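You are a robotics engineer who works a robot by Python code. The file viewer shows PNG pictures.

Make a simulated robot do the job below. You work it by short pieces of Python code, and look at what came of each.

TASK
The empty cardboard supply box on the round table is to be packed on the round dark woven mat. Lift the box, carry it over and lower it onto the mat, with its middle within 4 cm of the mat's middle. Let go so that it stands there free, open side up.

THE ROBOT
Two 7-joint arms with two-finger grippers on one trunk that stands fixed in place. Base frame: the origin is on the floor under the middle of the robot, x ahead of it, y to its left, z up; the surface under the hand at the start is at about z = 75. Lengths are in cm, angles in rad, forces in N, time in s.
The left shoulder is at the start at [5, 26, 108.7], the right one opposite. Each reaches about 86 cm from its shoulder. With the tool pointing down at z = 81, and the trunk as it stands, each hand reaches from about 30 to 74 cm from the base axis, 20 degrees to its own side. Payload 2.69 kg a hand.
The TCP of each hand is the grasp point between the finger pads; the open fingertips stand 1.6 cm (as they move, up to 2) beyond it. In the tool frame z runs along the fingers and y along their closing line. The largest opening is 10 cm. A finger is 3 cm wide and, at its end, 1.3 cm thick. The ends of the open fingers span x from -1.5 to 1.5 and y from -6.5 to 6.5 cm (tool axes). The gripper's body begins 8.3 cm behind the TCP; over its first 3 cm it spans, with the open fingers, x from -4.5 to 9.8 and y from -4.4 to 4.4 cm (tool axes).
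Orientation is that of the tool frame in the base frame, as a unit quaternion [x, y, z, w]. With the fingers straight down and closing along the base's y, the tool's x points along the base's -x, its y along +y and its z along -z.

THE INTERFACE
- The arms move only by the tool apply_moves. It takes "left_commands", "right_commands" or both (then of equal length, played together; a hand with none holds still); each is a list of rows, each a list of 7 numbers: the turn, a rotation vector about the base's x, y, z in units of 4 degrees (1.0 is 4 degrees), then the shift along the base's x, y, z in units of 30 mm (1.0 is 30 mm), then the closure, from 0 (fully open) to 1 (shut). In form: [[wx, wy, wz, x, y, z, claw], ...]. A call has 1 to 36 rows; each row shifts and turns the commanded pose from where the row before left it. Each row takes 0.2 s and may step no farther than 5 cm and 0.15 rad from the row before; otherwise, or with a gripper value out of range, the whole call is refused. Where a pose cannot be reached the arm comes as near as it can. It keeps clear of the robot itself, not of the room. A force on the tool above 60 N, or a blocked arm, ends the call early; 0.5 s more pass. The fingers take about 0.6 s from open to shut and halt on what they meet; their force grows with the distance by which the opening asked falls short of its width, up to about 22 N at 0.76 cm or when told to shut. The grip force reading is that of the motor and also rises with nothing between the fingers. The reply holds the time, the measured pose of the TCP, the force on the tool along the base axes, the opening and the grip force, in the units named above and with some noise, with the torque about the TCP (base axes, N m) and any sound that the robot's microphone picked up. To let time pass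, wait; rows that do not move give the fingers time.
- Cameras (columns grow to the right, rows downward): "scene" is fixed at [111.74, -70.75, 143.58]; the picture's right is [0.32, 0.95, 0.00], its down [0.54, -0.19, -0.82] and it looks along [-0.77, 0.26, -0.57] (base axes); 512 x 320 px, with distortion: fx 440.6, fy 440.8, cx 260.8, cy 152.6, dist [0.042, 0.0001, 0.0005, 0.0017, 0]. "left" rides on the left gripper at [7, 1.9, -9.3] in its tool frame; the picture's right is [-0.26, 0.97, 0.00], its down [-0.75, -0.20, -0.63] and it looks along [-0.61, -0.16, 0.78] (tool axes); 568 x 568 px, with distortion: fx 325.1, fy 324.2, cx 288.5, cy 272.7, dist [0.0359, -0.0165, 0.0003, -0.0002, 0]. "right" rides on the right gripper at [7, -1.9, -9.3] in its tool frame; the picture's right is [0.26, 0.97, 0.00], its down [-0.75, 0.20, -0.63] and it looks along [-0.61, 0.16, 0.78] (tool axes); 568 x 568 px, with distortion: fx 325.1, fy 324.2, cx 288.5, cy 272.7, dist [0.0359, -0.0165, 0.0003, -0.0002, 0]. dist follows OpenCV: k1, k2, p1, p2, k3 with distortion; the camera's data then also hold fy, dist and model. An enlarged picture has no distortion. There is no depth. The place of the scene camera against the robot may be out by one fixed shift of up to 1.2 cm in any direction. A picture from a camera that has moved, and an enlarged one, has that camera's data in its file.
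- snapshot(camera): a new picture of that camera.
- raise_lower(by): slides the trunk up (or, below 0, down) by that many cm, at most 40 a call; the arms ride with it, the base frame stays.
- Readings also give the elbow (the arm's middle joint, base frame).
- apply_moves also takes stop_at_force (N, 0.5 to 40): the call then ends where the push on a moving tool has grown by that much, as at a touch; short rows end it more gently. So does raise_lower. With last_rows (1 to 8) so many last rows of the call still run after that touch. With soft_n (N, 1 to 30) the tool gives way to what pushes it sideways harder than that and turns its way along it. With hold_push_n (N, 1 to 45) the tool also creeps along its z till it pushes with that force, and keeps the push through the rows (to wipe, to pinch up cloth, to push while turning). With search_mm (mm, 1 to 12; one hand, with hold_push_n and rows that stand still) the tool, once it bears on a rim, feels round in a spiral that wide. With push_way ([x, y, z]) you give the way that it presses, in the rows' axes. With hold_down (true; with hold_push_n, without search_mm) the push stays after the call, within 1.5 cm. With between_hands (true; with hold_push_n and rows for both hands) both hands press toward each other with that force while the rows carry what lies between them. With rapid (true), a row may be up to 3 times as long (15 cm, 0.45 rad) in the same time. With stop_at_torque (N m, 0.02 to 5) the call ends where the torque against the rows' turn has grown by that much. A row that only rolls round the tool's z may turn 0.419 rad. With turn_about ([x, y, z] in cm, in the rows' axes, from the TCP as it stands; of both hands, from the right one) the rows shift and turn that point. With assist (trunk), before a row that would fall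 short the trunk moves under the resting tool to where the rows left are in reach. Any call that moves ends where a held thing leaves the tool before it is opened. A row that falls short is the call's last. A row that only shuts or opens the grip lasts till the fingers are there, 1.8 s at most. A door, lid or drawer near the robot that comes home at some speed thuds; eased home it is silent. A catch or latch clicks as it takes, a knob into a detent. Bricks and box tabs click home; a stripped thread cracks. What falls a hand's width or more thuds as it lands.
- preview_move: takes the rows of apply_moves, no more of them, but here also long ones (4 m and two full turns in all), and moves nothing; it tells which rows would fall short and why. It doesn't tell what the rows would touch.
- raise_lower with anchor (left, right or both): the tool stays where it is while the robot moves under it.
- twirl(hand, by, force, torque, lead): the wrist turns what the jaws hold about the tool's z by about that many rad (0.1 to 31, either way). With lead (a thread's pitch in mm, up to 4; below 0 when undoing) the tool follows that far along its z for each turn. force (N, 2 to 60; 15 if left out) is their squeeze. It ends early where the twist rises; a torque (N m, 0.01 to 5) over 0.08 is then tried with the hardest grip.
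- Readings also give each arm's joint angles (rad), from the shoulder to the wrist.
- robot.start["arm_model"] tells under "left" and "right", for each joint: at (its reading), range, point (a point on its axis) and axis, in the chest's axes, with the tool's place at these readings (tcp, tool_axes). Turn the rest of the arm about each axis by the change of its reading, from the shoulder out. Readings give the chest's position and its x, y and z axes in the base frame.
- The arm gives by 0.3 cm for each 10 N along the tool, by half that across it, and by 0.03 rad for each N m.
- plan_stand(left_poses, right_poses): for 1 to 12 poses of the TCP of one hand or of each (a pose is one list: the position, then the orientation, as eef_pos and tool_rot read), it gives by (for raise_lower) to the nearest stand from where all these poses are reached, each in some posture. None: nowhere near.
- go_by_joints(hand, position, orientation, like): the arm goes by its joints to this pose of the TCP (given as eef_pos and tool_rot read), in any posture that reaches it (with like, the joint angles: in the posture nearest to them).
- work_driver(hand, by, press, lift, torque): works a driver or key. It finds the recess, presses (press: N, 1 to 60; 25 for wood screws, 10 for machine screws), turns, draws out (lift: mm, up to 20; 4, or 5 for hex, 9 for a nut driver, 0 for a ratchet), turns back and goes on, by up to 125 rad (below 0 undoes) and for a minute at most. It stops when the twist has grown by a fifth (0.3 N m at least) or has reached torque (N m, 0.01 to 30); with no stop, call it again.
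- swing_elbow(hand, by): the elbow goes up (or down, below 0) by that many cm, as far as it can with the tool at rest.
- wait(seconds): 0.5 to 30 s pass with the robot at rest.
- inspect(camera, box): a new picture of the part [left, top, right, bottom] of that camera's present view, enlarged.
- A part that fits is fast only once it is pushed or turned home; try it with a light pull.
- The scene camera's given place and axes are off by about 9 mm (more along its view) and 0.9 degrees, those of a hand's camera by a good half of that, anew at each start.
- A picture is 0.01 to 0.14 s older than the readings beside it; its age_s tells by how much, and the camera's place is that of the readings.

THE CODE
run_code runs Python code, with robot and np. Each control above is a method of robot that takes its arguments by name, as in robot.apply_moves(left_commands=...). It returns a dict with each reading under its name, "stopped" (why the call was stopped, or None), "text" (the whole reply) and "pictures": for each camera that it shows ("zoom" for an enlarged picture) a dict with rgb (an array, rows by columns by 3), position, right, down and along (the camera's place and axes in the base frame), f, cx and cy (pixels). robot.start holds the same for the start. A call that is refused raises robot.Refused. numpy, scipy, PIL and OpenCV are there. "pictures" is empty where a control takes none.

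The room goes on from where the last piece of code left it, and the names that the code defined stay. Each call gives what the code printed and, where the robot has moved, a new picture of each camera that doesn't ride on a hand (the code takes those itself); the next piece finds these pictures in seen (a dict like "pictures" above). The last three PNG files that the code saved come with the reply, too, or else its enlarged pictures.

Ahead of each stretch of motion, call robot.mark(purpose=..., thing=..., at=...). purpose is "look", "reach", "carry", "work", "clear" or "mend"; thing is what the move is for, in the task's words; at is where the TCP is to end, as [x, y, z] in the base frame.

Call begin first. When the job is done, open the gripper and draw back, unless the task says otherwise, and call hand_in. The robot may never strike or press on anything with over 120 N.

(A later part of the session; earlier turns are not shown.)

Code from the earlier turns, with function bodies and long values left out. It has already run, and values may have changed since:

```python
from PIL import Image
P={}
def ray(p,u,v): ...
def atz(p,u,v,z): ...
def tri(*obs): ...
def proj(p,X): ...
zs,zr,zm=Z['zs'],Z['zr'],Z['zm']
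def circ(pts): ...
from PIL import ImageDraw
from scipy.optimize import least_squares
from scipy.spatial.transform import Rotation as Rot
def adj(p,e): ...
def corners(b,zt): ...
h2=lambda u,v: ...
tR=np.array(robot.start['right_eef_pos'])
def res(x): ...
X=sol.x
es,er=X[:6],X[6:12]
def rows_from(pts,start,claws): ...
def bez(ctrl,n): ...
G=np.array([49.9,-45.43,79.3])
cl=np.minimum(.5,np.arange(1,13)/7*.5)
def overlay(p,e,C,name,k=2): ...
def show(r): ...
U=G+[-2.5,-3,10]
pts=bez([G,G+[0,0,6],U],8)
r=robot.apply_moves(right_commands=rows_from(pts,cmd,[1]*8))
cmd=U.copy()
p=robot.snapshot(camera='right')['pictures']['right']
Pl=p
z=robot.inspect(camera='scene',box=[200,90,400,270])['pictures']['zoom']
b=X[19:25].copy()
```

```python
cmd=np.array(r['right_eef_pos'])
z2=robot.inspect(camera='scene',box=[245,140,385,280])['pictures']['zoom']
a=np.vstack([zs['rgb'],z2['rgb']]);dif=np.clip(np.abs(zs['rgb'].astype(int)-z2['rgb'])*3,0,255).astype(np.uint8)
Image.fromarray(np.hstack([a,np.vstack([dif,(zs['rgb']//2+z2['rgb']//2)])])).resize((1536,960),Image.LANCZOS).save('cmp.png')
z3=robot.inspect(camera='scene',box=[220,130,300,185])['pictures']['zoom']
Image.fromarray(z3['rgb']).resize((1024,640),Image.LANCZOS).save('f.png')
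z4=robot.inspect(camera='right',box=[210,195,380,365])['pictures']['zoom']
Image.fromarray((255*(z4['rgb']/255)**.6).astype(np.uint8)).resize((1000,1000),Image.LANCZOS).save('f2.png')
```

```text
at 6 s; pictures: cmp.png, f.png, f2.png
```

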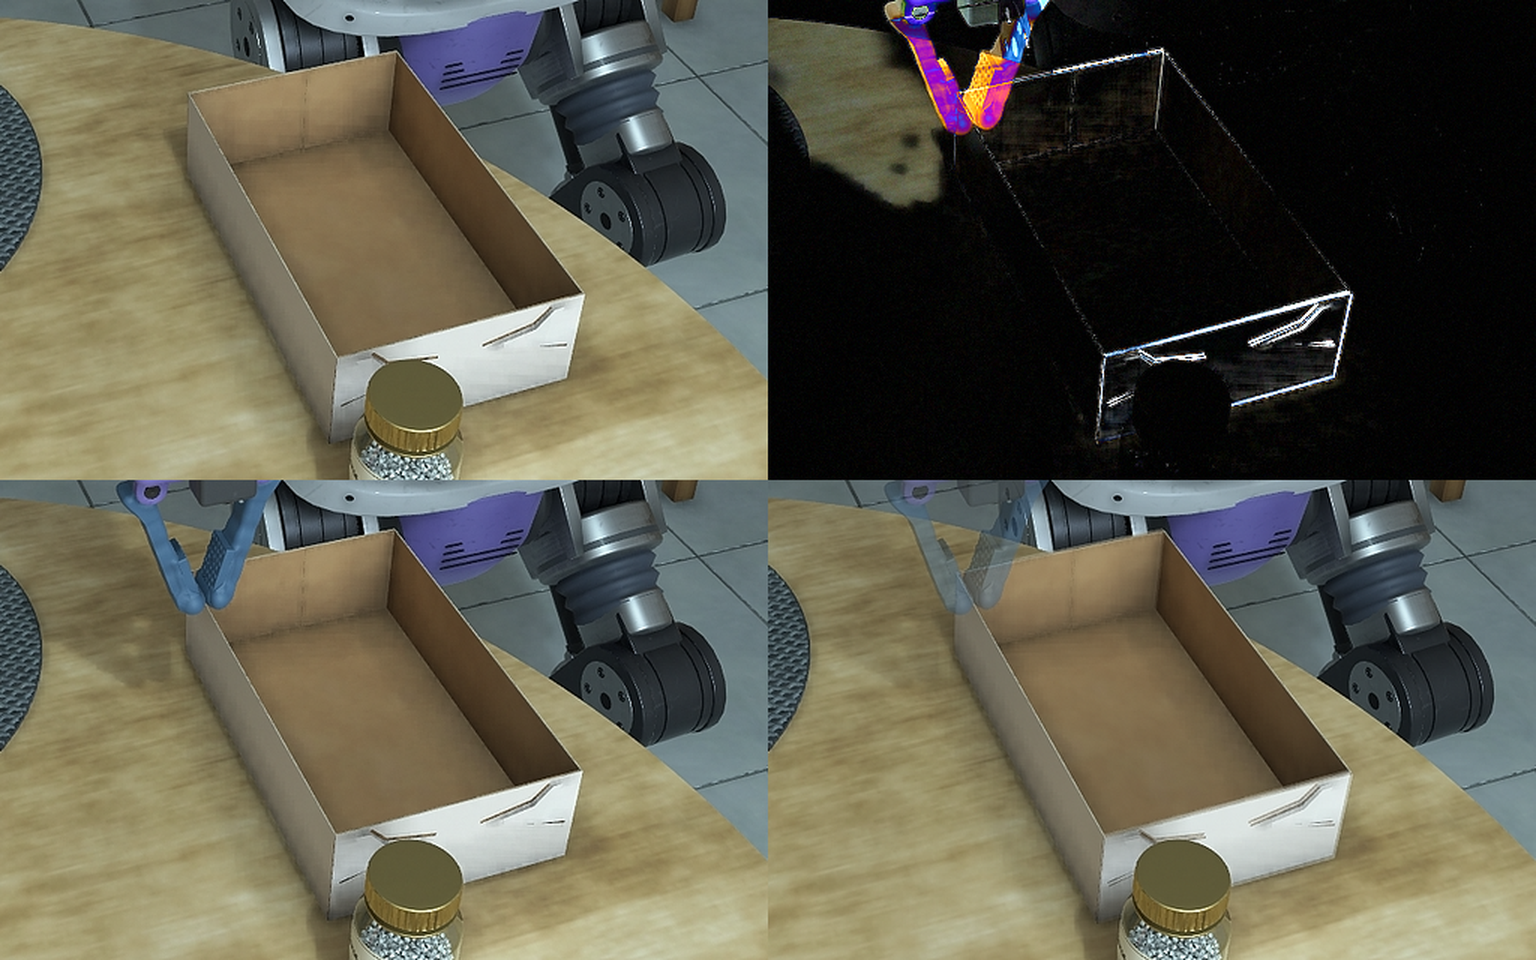

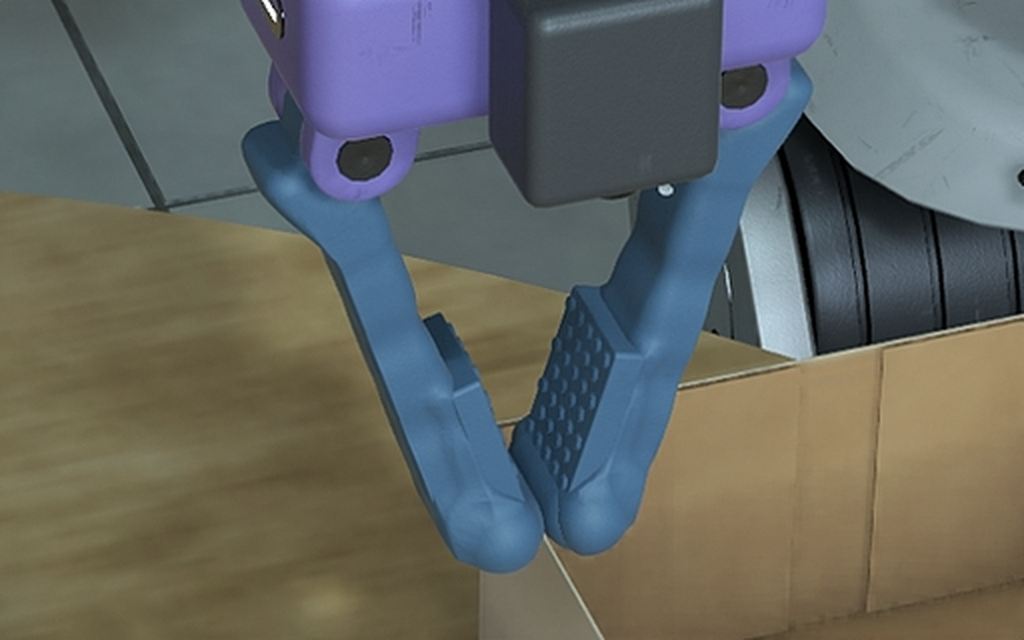

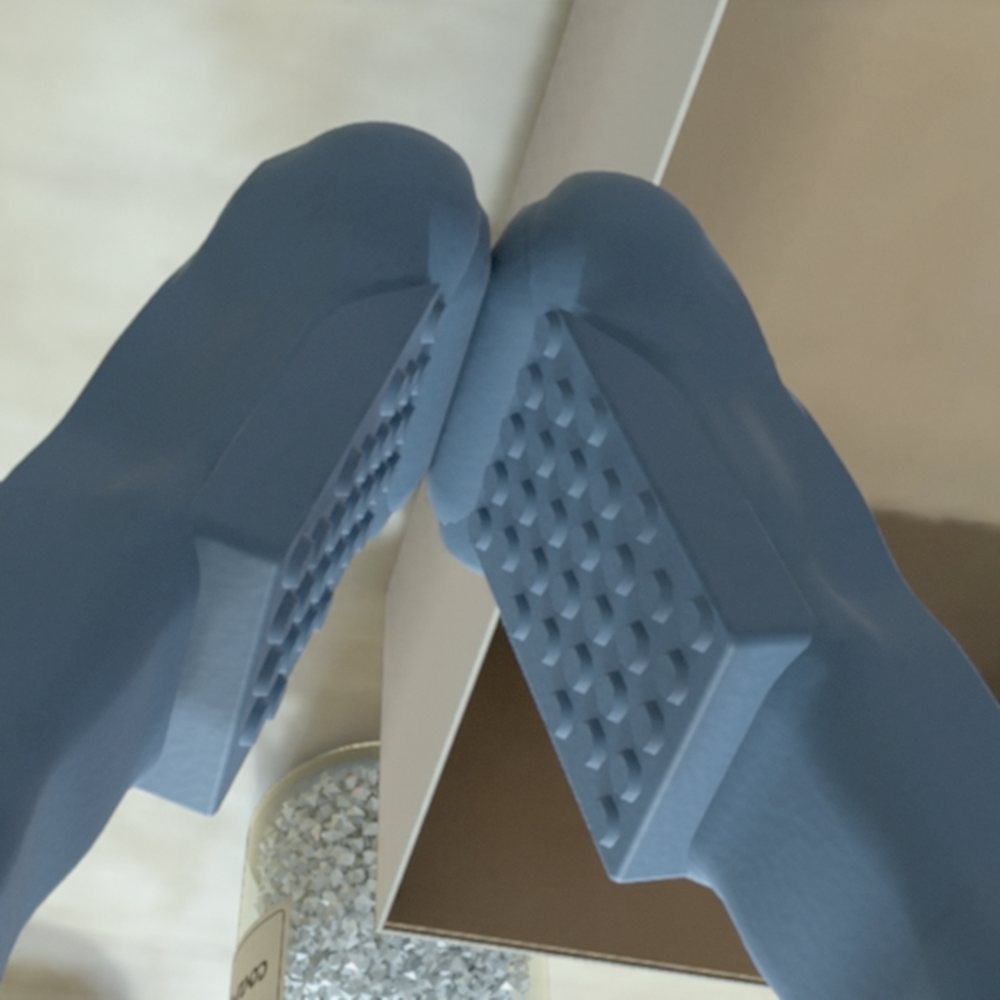

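```python
q=adj(Pl,er);zt=X[18];top=zt+X[24]
for u in[(407,0),(365,115),(325,220),(274,351),(436,375)]:print(u,atz(q,*u,top))
s=adj(z2,es)
for u in[(264,33),(388,193.5),(223.5,235.5)]:print(atz(s,*u,top))
G2=np.array([49.55,-45.77,78.7]);Bc=np.array([49.62,-37.95])
for yaw in(0,-15,-25):
    off=Rot.from_euler('z',yaw,degrees=True).apply([*(G2[:2]-Bc),0])
    D=np.array([30.3,-72.35,79.0])+off
    rows=rows_from([G2+[0,0,5],G2,G2+[0,0,7],D+[0,0,6],D,D+[0,0,14]],cmd,[1]*6)
    rows[0][0]=4;rows[3][2]=yaw/4
    print(yaw,D,robot.preview_move(right_commands=rows)['text'])
```

```text
(407, 0) [ 38.464 -45.538  81.789]
(365, 115) [ 42.786 -45.447  81.789]
(325, 220) [ 48.758 -45.419  81.789]
(274, 351) [ 61.875 -45.458  81.789]
(436, 375) [ 61.596 -30.355  81.789]
[ 37.503 -30.529  81.789]
[ 61.887 -30.312  81.789]
[ 61.859 -45.372  81.789]
0 [ 30.23 -80.17  79.  ] right hand would fall short: row 4, 5, 6 (row 4: joint 1, 5 at its end (1 is at the shoulder); short by 1.0 cm and 0.0 rad; another posture of the arm reaches the last pose; with assist the robot looks for a place from which the rows are in reach)
-15 [ 28.208 -79.885  79.   ] every row is in reach
-25 [ 26.932 -79.408  79.   ] every row is in reach
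at 6 s; pictures: scene
```

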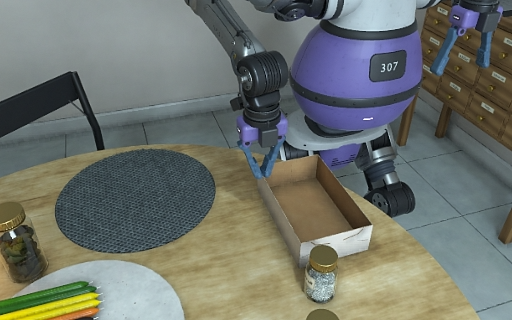

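```python
def ease(n):
    u=np.arange(0,n+1)/n;return np.diff(3*u**2-2*u**3)
n=10
pts=bez([cmd,G2+[0,0,10],G2+[0,0,6],G2],n)
rows=rows_from(pts,cmd,[.58]*n)
for i,w in enumerate(ease(8)):rows[i][0]=4*float(w)
robot.mark(purpose='mend',thing='cardboard supply box',at=G2.tolist())
r=robot.apply_moves(right_commands=rows);cmd=G2.copy();show(r)
p=robot.snapshot(camera='right')['pictures']['right']
Image.fromarray(p['rgb']).save('g.png')
z=robot.inspect(camera='scene',box=[220,140,380,280])['pictures']['zoom']
Image.fromarray(z['rgb']).resize((1024,640),Image.LANCZOS).save('z.png')
```

```text
{'stopped': None, 'time_s': 8.1, 'right_eef_pos': [49.61, -45.79, 78.61], 'right_tool_rot': [-0.002, 0.99, 0.139, 0.001], 'right_ft_force': [-0.4, 0.3, 0.3], 'right_ft_torque': [-0.01, -0.02, 0.01], 'right_width': 4.16, 'right_grasp_force': 0.0, 'right_joint angles': [-1.115, 2.14, 0.508, 1.396, 2.327, -0.972, -0.059], 'right_elbow': [22.51, -53.34, 115.36]}
at 8 s; pictures: scene, g.png, z.png
```

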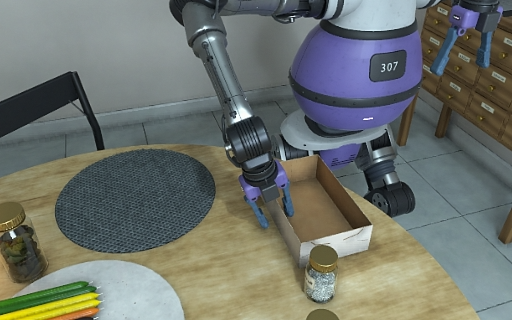

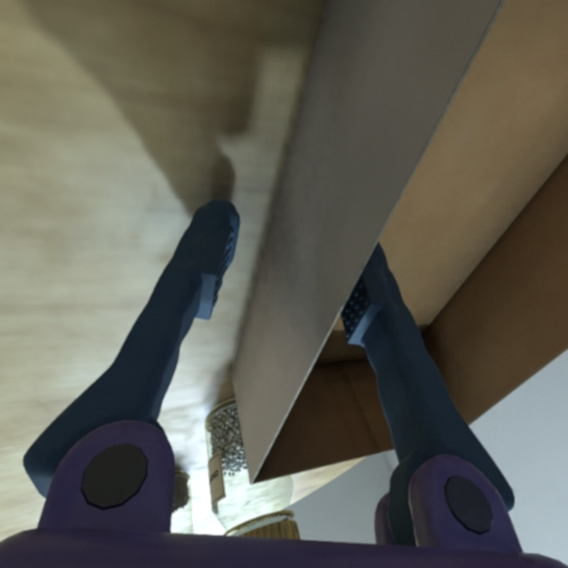

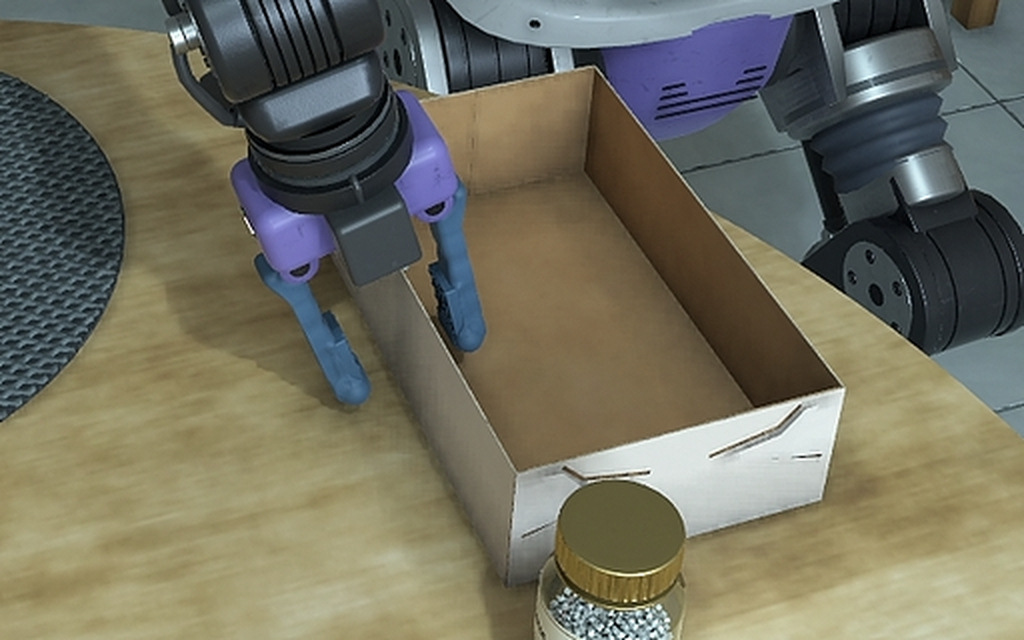

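```python
r=robot.apply_moves(right_commands=[[0,0,0,0,0,0,.85],[0,0,0,0,0,0,1],[0,0,0,0,0,0,1],[0,0,0,0,0,0,1]]);show(r)
Pc2=robot.snapshot(camera='right')['pictures']['right']
za=robot.inspect(camera='scene',box=[220,130,380,280])['pictures']['zoom']
U=G2+[0,0,2]
robot.mark(purpose='carry',thing='cardboard supply box',at=U.tolist())
r=robot.apply_moves(right_commands=rows_from(bez([G2,U],5),cmd,[1]*5)+[[0,0,0,0,0,0,1]]*3);cmd=U.copy();show(r)
Pl2=robot.snapshot(camera='right')['pictures']['right']
zb=robot.inspect(camera='scene',box=[220,130,380,280])['pictures']['zoom']
Image.fromarray(np.hstack([Pc2['rgb'],Pl2['rgb']])).save('g.png')
Image.fromarray(np.vstack([za['rgb'],zb['rgb']])).resize((896,1120),Image.LANCZOS).save('z.png')
```

```text
{'stopped': None, 'time_s': 9.7, 'right_eef_pos': [49.61, -45.78, 78.59], 'right_tool_rot': [-0.002, 0.99, 0.139, 0.001], 'right_ft_force': [-0.3, -0.2, -0.1], 'right_mean force': [-0.12, -0.07, -0.08], 'right_ft_torque': [-0.04, 0.0, 0.0], 'right_width': 0.22, 'right_grasp_force': 18.3, 'right_joint angles': [-1.114, 2.14, 0.506, 1.398, 2.325, -0.97, -0.058], 'right_elbow': [22.51, -53.34, 115.36]}
{'stopped': None, 'time_s': 11.4, 'right_eef_pos': [49.55, -45.81, 80.53], 'right_tool_rot': [-0.002, 0.99, 0.139, 0.001], 'right_ft_force': [0.0, 0.1, -0.6], 'right_mean force': [0.02, 0.17, -0.37], 'right_ft_torque': [-0.05, 0.02, -0.01], 'right_width': 0.22, 'right_grasp_force': 18.2, 'right_joint angles': [-1.056, 2.129, 0.499, 1.414, 2.314, -1.012, -0.038], 'right_elbow': [21.84, -53.47, 116.15]}
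at 11 s; pictures: scene, g.png, z.png
```

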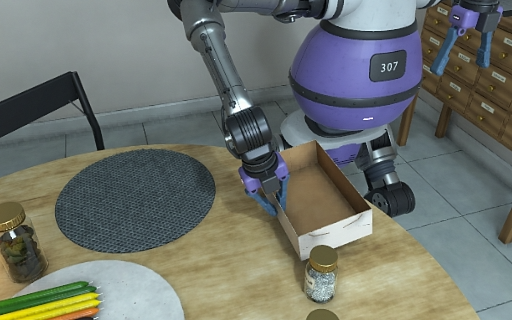

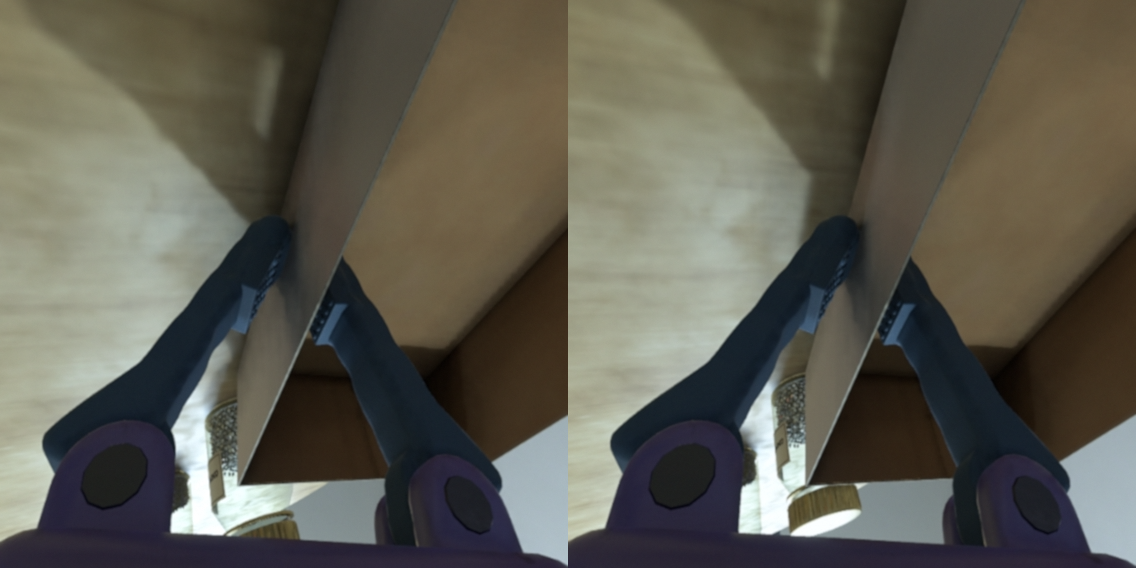

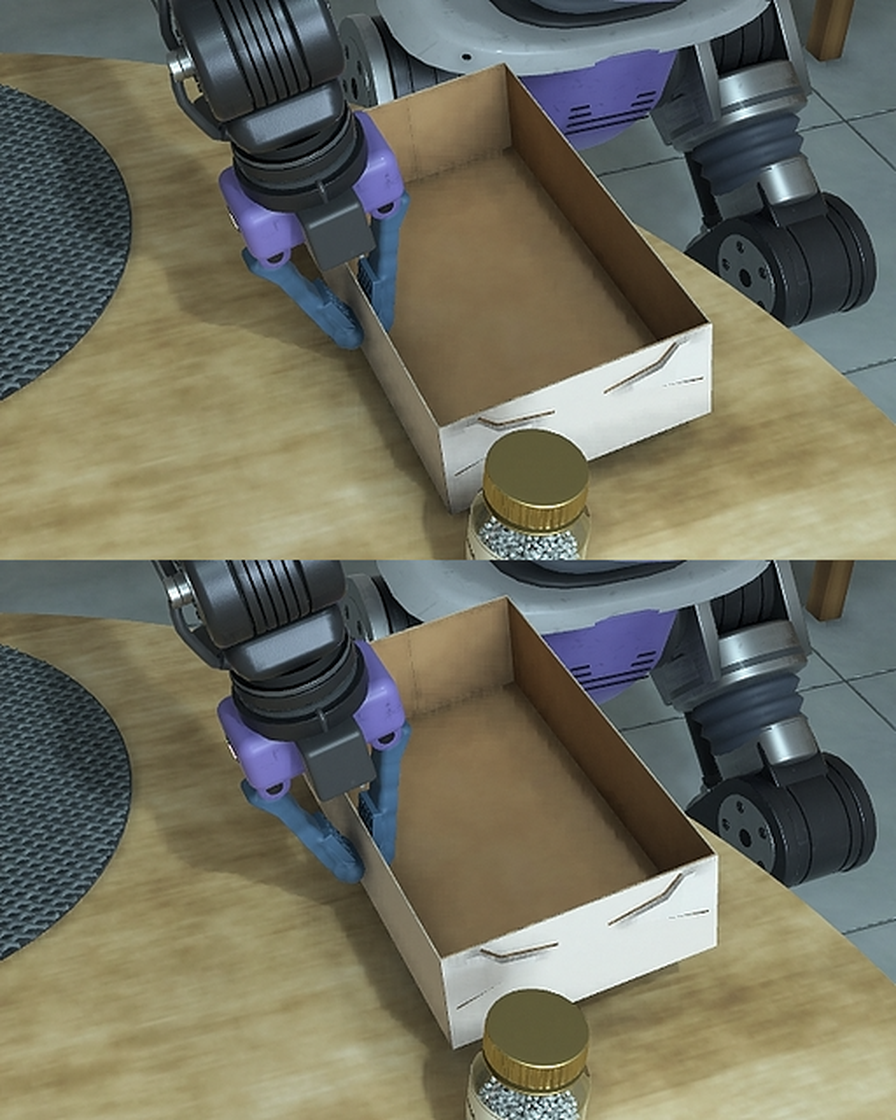

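```python
L_,W_,H_=X[22:25]
loc={k:v for k,v in corners([0,0,0,L_,W_,H_],0).items()}
def boxpts(x):
    R=Rot.from_rotvec(x[3:]);return {k:x[:3]+R.apply(v) for k,v in loc.items()}
k=1.75
ob={'nearL':(508,597),'farL':(718,854),'farR':(441,959),'bfarR':(454,1049),'bfarL':(716,946)}
ob={n:((u+.5)/k-.5,(v-560+.5)/k-.5) for n,(u,v) in ob.items()}
S=adj(zb,es)
def f(x):
    C=boxpts(x);r=[]
    for n,u in ob.items():r+=list(proj(S,C[n])-u)
    r+=[(x[0]-49.6)/.3,x[4]/.02]
    return r
s=least_squares(f,[49.6,-38,78,.1,0,0]);print(s.x[:3],np.degrees(s.x[3:]),s.fun)
B=s.x;print(boxpts(B))
for n in('farR','farL','bfarR'):print(n,proj(adj(Pl2,er),boxpts(B)[n]))
S0=adj(P['scene'],es)
print('plate',circ([atz(S0,*q,76) for q in[(20,290),(60,268),(110,260),(150,269),(175,292),(184,317)]]+[atz(adj(P['right'],er),*q,76) for q in[(25,344),(70,337)]]))
```

```text
[ 49.743 -37.711  78.165] [ 9.04  -0.302  0.659] [ 0.022  0.105 -0.233  0.277  0.239  0.288 -0.138 -0.476  0.062 -0.284
  0.478 -0.263]
{'bnearR': array([ 37.578, -45.292,  76.906]), 'nearR': array([ 37.548, -46.372,  83.694]), 'bnearL': array([ 37.399, -30.4  ,  79.275]), 'nearL': array([ 37.369, -31.48 ,  86.063]), 'bfarL': array([ 61.909, -30.129,  79.425]), 'farL': array([ 61.879, -31.209,  86.214]), 'bfarR': array([ 62.088, -45.021,  77.056]), 'farR': array([ 62.058, -46.102,  83.845])}
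farR [237.343 484.164]
farL [468.269 472.937]
bfarR [237.227 371.483]
plate (array([ 64.571, -85.086]), np.float64(16.49776389355183), array([ 0.131,  0.124, -0.31 , -0.136,  0.066,  0.273, -0.165,  0.009]))
at 11 s; pictures: none, as the robot has not moved
```

```python
tcp=np.array(r['right_eef_pos']);rel=B[:3]-tcp
Rt=Rot.from_euler('z',-12,degrees=True)*Rot.from_euler('x',-8.7,degrees=True)
D=np.array([30.3,-72.35,75.3])-Rt.apply(rel);print('D',D)
A=D+[0,0,1.5]
n=20
pts=bez([cmd,cmd+[-4,-1,5],[34,-58,85],A+[0,2,6],A],n)
rows=rows_from(pts,cmd,[1]*n)
rv=np.degrees(Rt.as_rotvec())/4
for i,w in enumerate(ease(16)):rows[i][:3]=(rv*w).tolist()
print(pts)
pv=robot.preview_move(right_commands=rows)['text'];print(pv)
if 'every row is in reach' in pv:
    robot.mark(purpose='carry',thing='cardboard supply box',at=D.tolist())
    r=robot.apply_moves(right_commands=rows);cmd=A.copy();print(r['text'])
    Pa=robot.snapshot(camera='right')['pictures']['right']
    Image.fromarray(np.hstack([Pl2['rgb'],Pa['rgb']])).save('g.png')
    zc=robot.inspect(camera='scene',box=[40,110,230,265])['pictures']['zoom']
    Bn=np.r_[np.array(r['right_eef_pos'])+Rt.apply(rel),(Rt*Rot.from_rotvec(B[3:])).as_rotvec()]
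    overlay(zc,es,boxpts(Bn),'z.png')
```

```text
D [ 28.521 -79.791  78.862]
[[ 49.351 -45.827  80.935]
 [ 48.738 -46.076  81.538]
 [ 47.705 -46.671  82.293]
 [ 46.328 -47.699  83.018]
 [ 44.72  -49.157  83.63 ]
 [ 42.98  -50.999  84.114]
 [ 41.184 -53.167  84.478]
 [ 39.391 -55.601  84.735]
 [ 37.648 -58.236  84.893]
 [ 35.994 -61.006  84.959]
 [ 34.458 -63.845  84.933]
 [ 33.065 -66.683  84.809]
 [ 31.836 -69.447  84.579]
 [ 30.786 -72.061  84.229]
 [ 29.926 -74.444  83.742]
 [ 29.27  -76.503  83.099]
 [ 28.826 -78.126  82.294]
 [ 28.594 -79.189  81.398]
 [ 28.526 -79.676  80.653]
 [ 28.521 -79.791  80.362]]
every row is in reach
time_s: 15.8
left_eef_pos: [44.49, -3.12, 103.94]
left_tool_rot: [-0.001, 1.0, 0.0, 0.0]
left_ft_force: [-0.2, -0.6, 0.1]
left_ft_torque: [-0.02, 0.01, 0.02]
left_width: 9.99
left_grasp_force: 0.0
left_joint angles: [1.85, 0.103, -1.44, 1.442, -1.312, 1.759, -1.758]
left_elbow: [36.66, 27.24, 118.02]
right_eef_pos: [28.61, -79.88, 80.28]
right_tool_rot: [0.101, 0.993, 0.066, 0.006]
right_ft_force: [-0.1, 0.1, 0.2]
right_ft_torque: [-0.07, 0.04, 0.0]
right_width: 0.22
right_grasp_force: 18.4
right_joint angles: [-0.042, 1.395, 0.122, 0.798, 1.501, -1.576, -0.583]
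right_elbow: [6.78, -58.65, 102.85]
right joints allow a turn about the tool's z of: [3.491, -2.443]
trunk travel left (down, up): [-14.5, 17.8]
chest position: [0.18, 0.0, 108.64]
chest axes: [[1.0, 0.0, -0.0001], [0.0, 1.0, 0.0001], [0.0001, -0.0001, 1.0]]
at 16 s; pictures: scene, g.png, z.png
```

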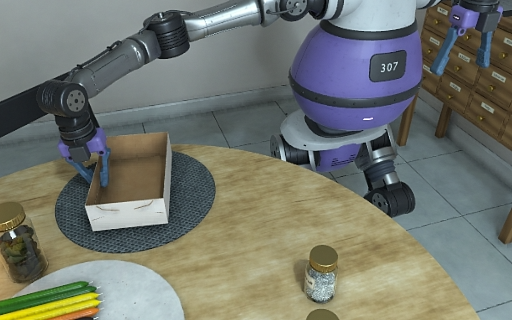

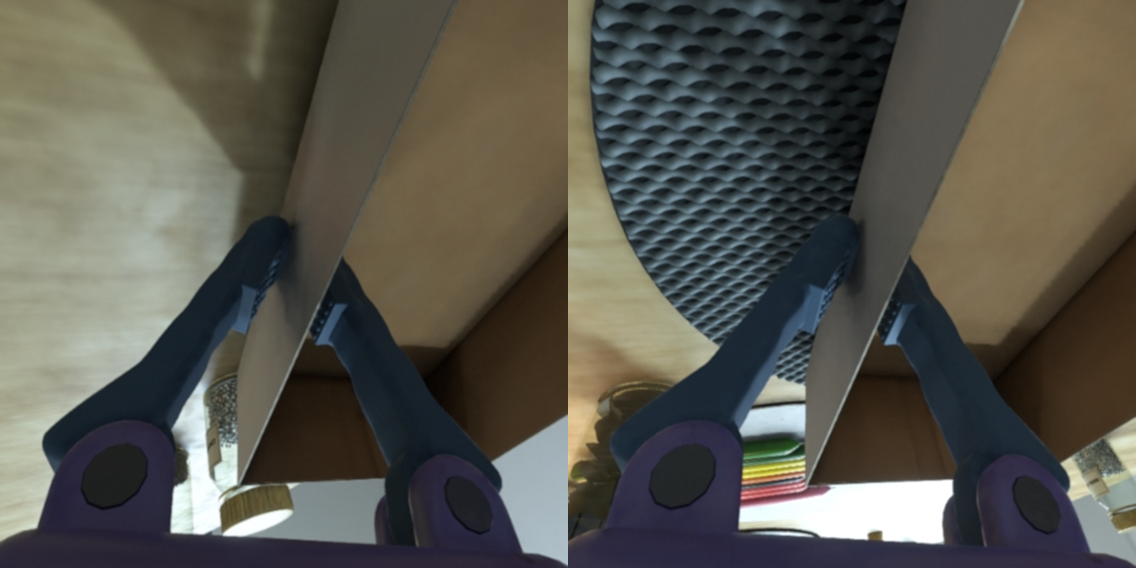

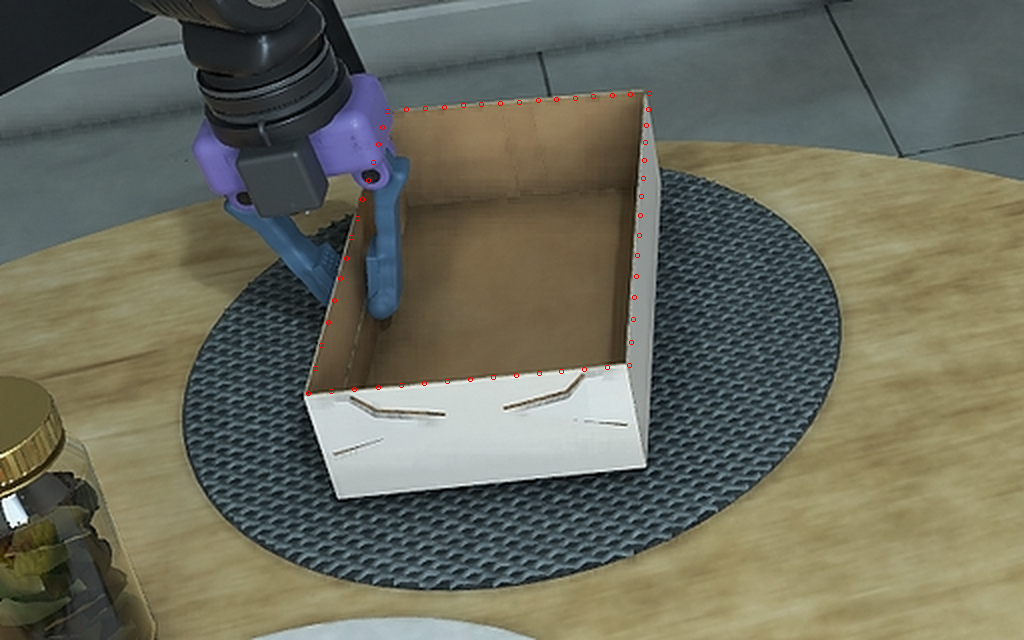

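```python
robot.mark(purpose='carry',thing='cardboard supply box',at=D.tolist())
rows=[[0,0,0,0,0,-d/3,1] for d in(.35,.35,.25,.2,.15,.15,.15,.15,.1,.1)]
r=robot.apply_moves(right_commands=rows,stop_at_force=2.5);show(r);print(r['text'].splitlines()[-1])
Pd=robot.snapshot(camera='right')['pictures']['right']
Image.fromarray(np.hstack([Pa['rgb'],Pd['rgb']])).save('g.png')
zd=robot.inspect(camera='scene',box=[40,110,230,265])['pictures']['zoom']
Bn=np.r_[np.array(r['right_eef_pos'])+Rt.apply(rel),(Rt*Rot.from_rotvec(B[3:])).as_rotvec()];print(Bn)
overlay(zd,es,boxpts(Bn),'z.png')
```

```text
{'stopped': "stopped in row 7 (right hand): the force on the tool changed by as much as was asked; the commanded pose now lies on the row's line, as far along as the tool got", 'time_s': 17.6, 'right_eef_pos': [28.49, -79.88, 79.25], 'right_tool_rot': [0.104, 0.992, 0.064, 0.007], 'right_ft_force': [-0.8, 0.1, 0.9], 'right_ft_torque': [-0.03, -0.03, -0.02], 'right_width': 0.22, 'right_grasp_force': 18.4, 'right_joint angles': [-0.024, 1.377, 0.105, 0.787, 1.487, -1.56, -0.585], 'right_elbow': [6.6, -58.32, 102.65]}
stopped in row 7 (right hand): the force on the tool changed by as much as was asked; the commanded pose now lies on the row's line, as far along as the tool got
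[ 30.269 -72.439  75.688   0.005  -0.005  -0.198]
at 18 s; pictures: scene, g.png, z.png
```

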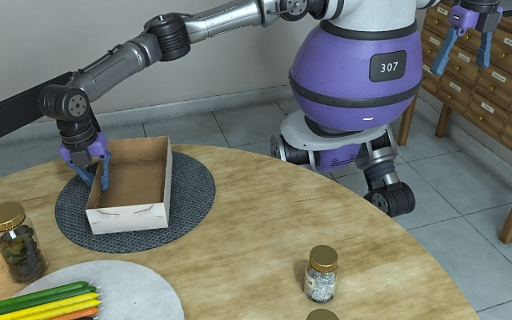

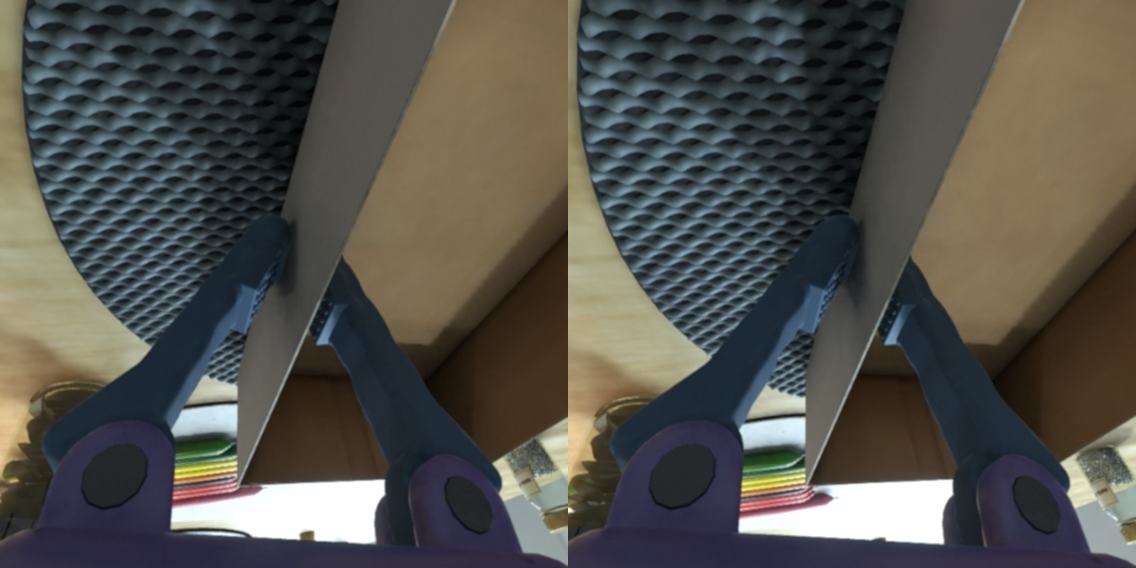

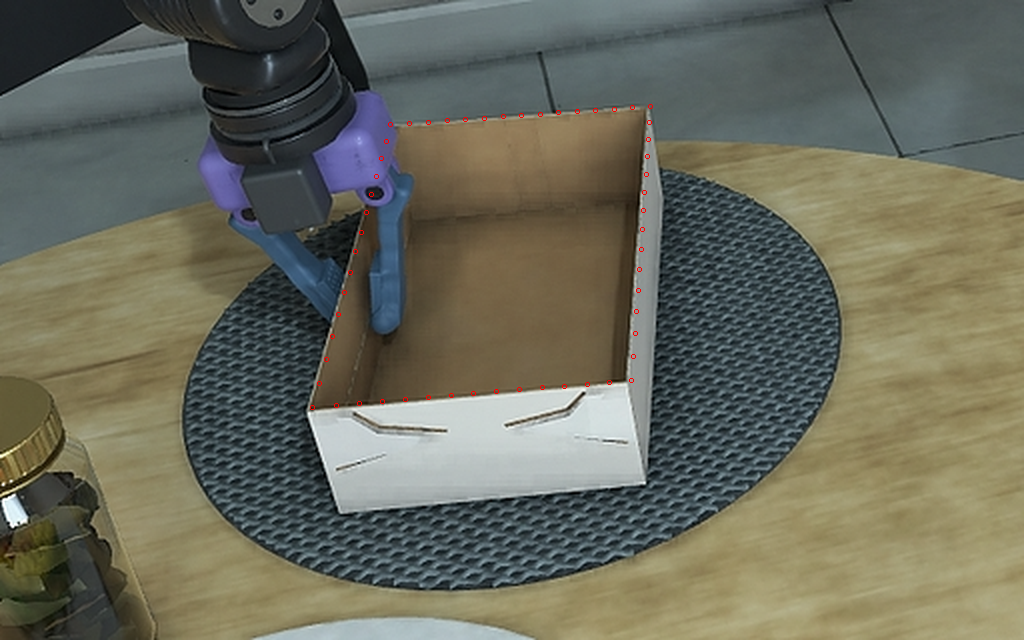

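```python
cmd=np.array(r['right_eef_pos']);E=cmd+[-1,1.5,16]
pts=bez([cmd,cmd+[0,0,10],E],9)
rows=[[0,0,0,0,0,0,.8],[0,0,0,0,0,0,.5]]+rows_from(pts,cmd,[.35,.2,.1,0,0,0,0,0,0])
pv=robot.preview_move(right_commands=rows)['text'];print(pv)
if 'every row is in reach' in pv:
    robot.mark(purpose='clear',thing='cardboard supply box',at=E.tolist())
    r=robot.apply_moves(right_commands=rows);print(r['text'])
    Pe=robot.snapshot(camera='right')['pictures']['right'];Image.fromarray(Pe['rgb']).save('g.png')
    ze=robot.inspect(camera='scene',box=[40,110,230,265])['pictures']['zoom']
    overlay(ze,es,boxpts(Bn),'z.png')
    se=robot.snapshot(camera='scene')['pictures']['scene']
    Image.fromarray(np.clip(np.abs(se['rgb'].astype(int)-P['scene']['rgb'])*3,0,255).astype(np.uint8)).save('dif.png')
    print('offset from mat middle',Bn[:2]-X[25:27])
```

```text
every row is in reach
time_s: 20.9
left_eef_pos: [44.47, -3.13, 103.93]
left_tool_rot: [-0.001, 1.0, 0.0, 0.0]
left_ft_force: [0.2, 0.1, -0.3]
left_ft_torque: [0.0, 0.04, -0.03]
left_width: 9.99
left_grasp_force: 0.0
left_joint angles: [1.85, 0.101, -1.44, 1.442, -1.312, 1.759, -1.758]
left_elbow: [36.66, 27.24, 118.02]
right_eef_pos: [27.49, -78.21, 95.11]
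right_tool_rot: [0.103, 0.993, 0.063, 0.007]
right_ft_force: [-0.3, 0.8, 0.6]
right_ft_torque: [-0.05, 0.03, 0.02]
right_width: 9.95
right_grasp_force: 0.1
right_joint angles: [-0.246, 1.44, 0.77, 0.97, 1.272, -1.974, -0.487]
right_elbow: [5.82, -58.95, 105.53]
right joints allow a turn about the tool's z of: [3.491, -2.443]
trunk travel left (down, up): [-14.4, 17.8]
chest position: [0.17, 0.0, 108.64]
chest axes: [[1.0, 0.0, 0.0], [0.0, 1.0, 0.0001], [0.0, -0.0001, 1.0]]
offset from mat middle [-0.039 -0.095]
at 21 s; pictures: scene, g.png, z.png, dif.png
```

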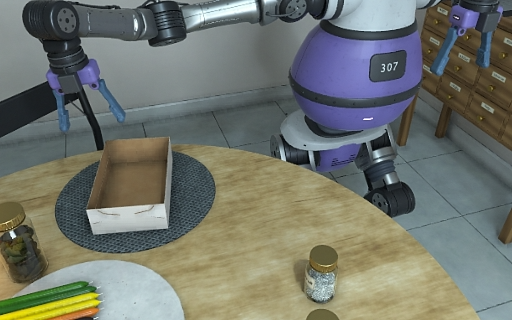

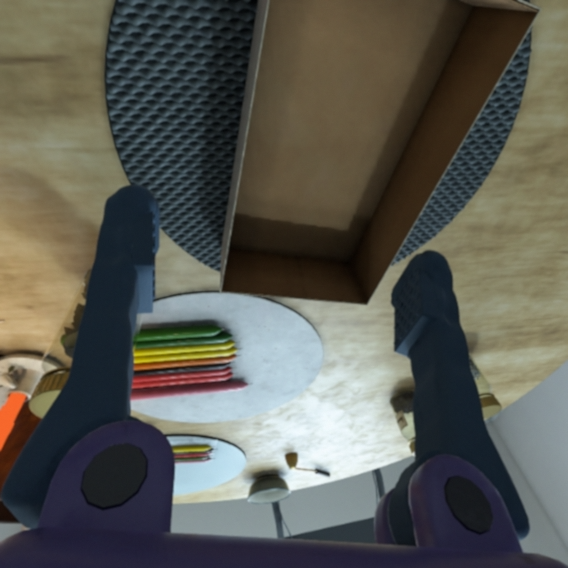

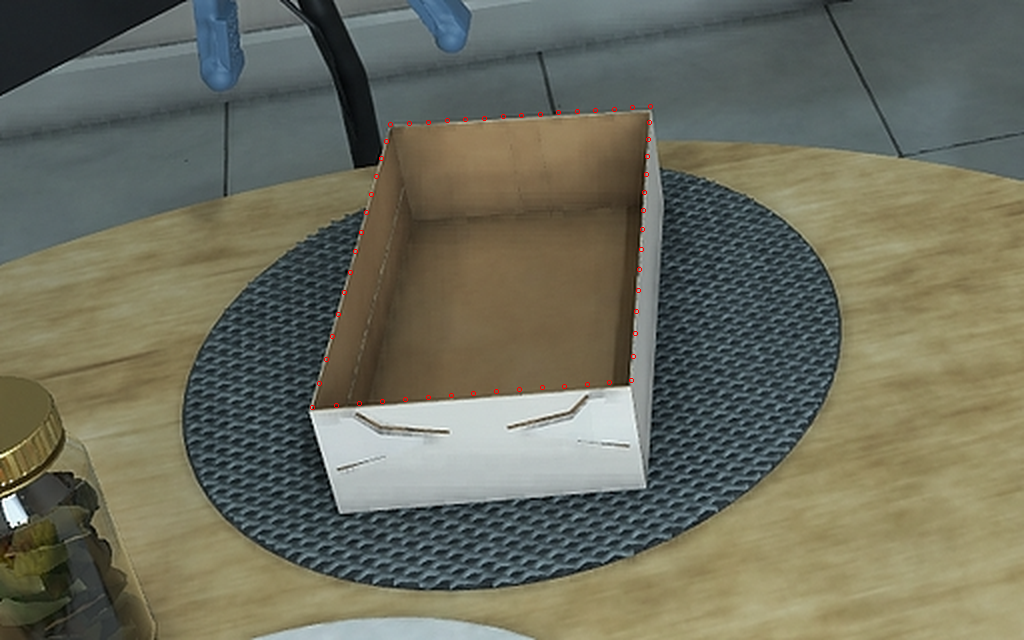

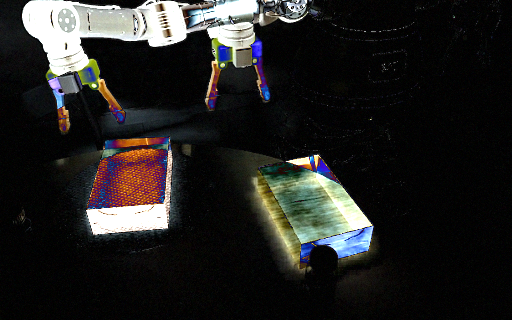

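Request:
hand_in()

```text
Handed in.
```

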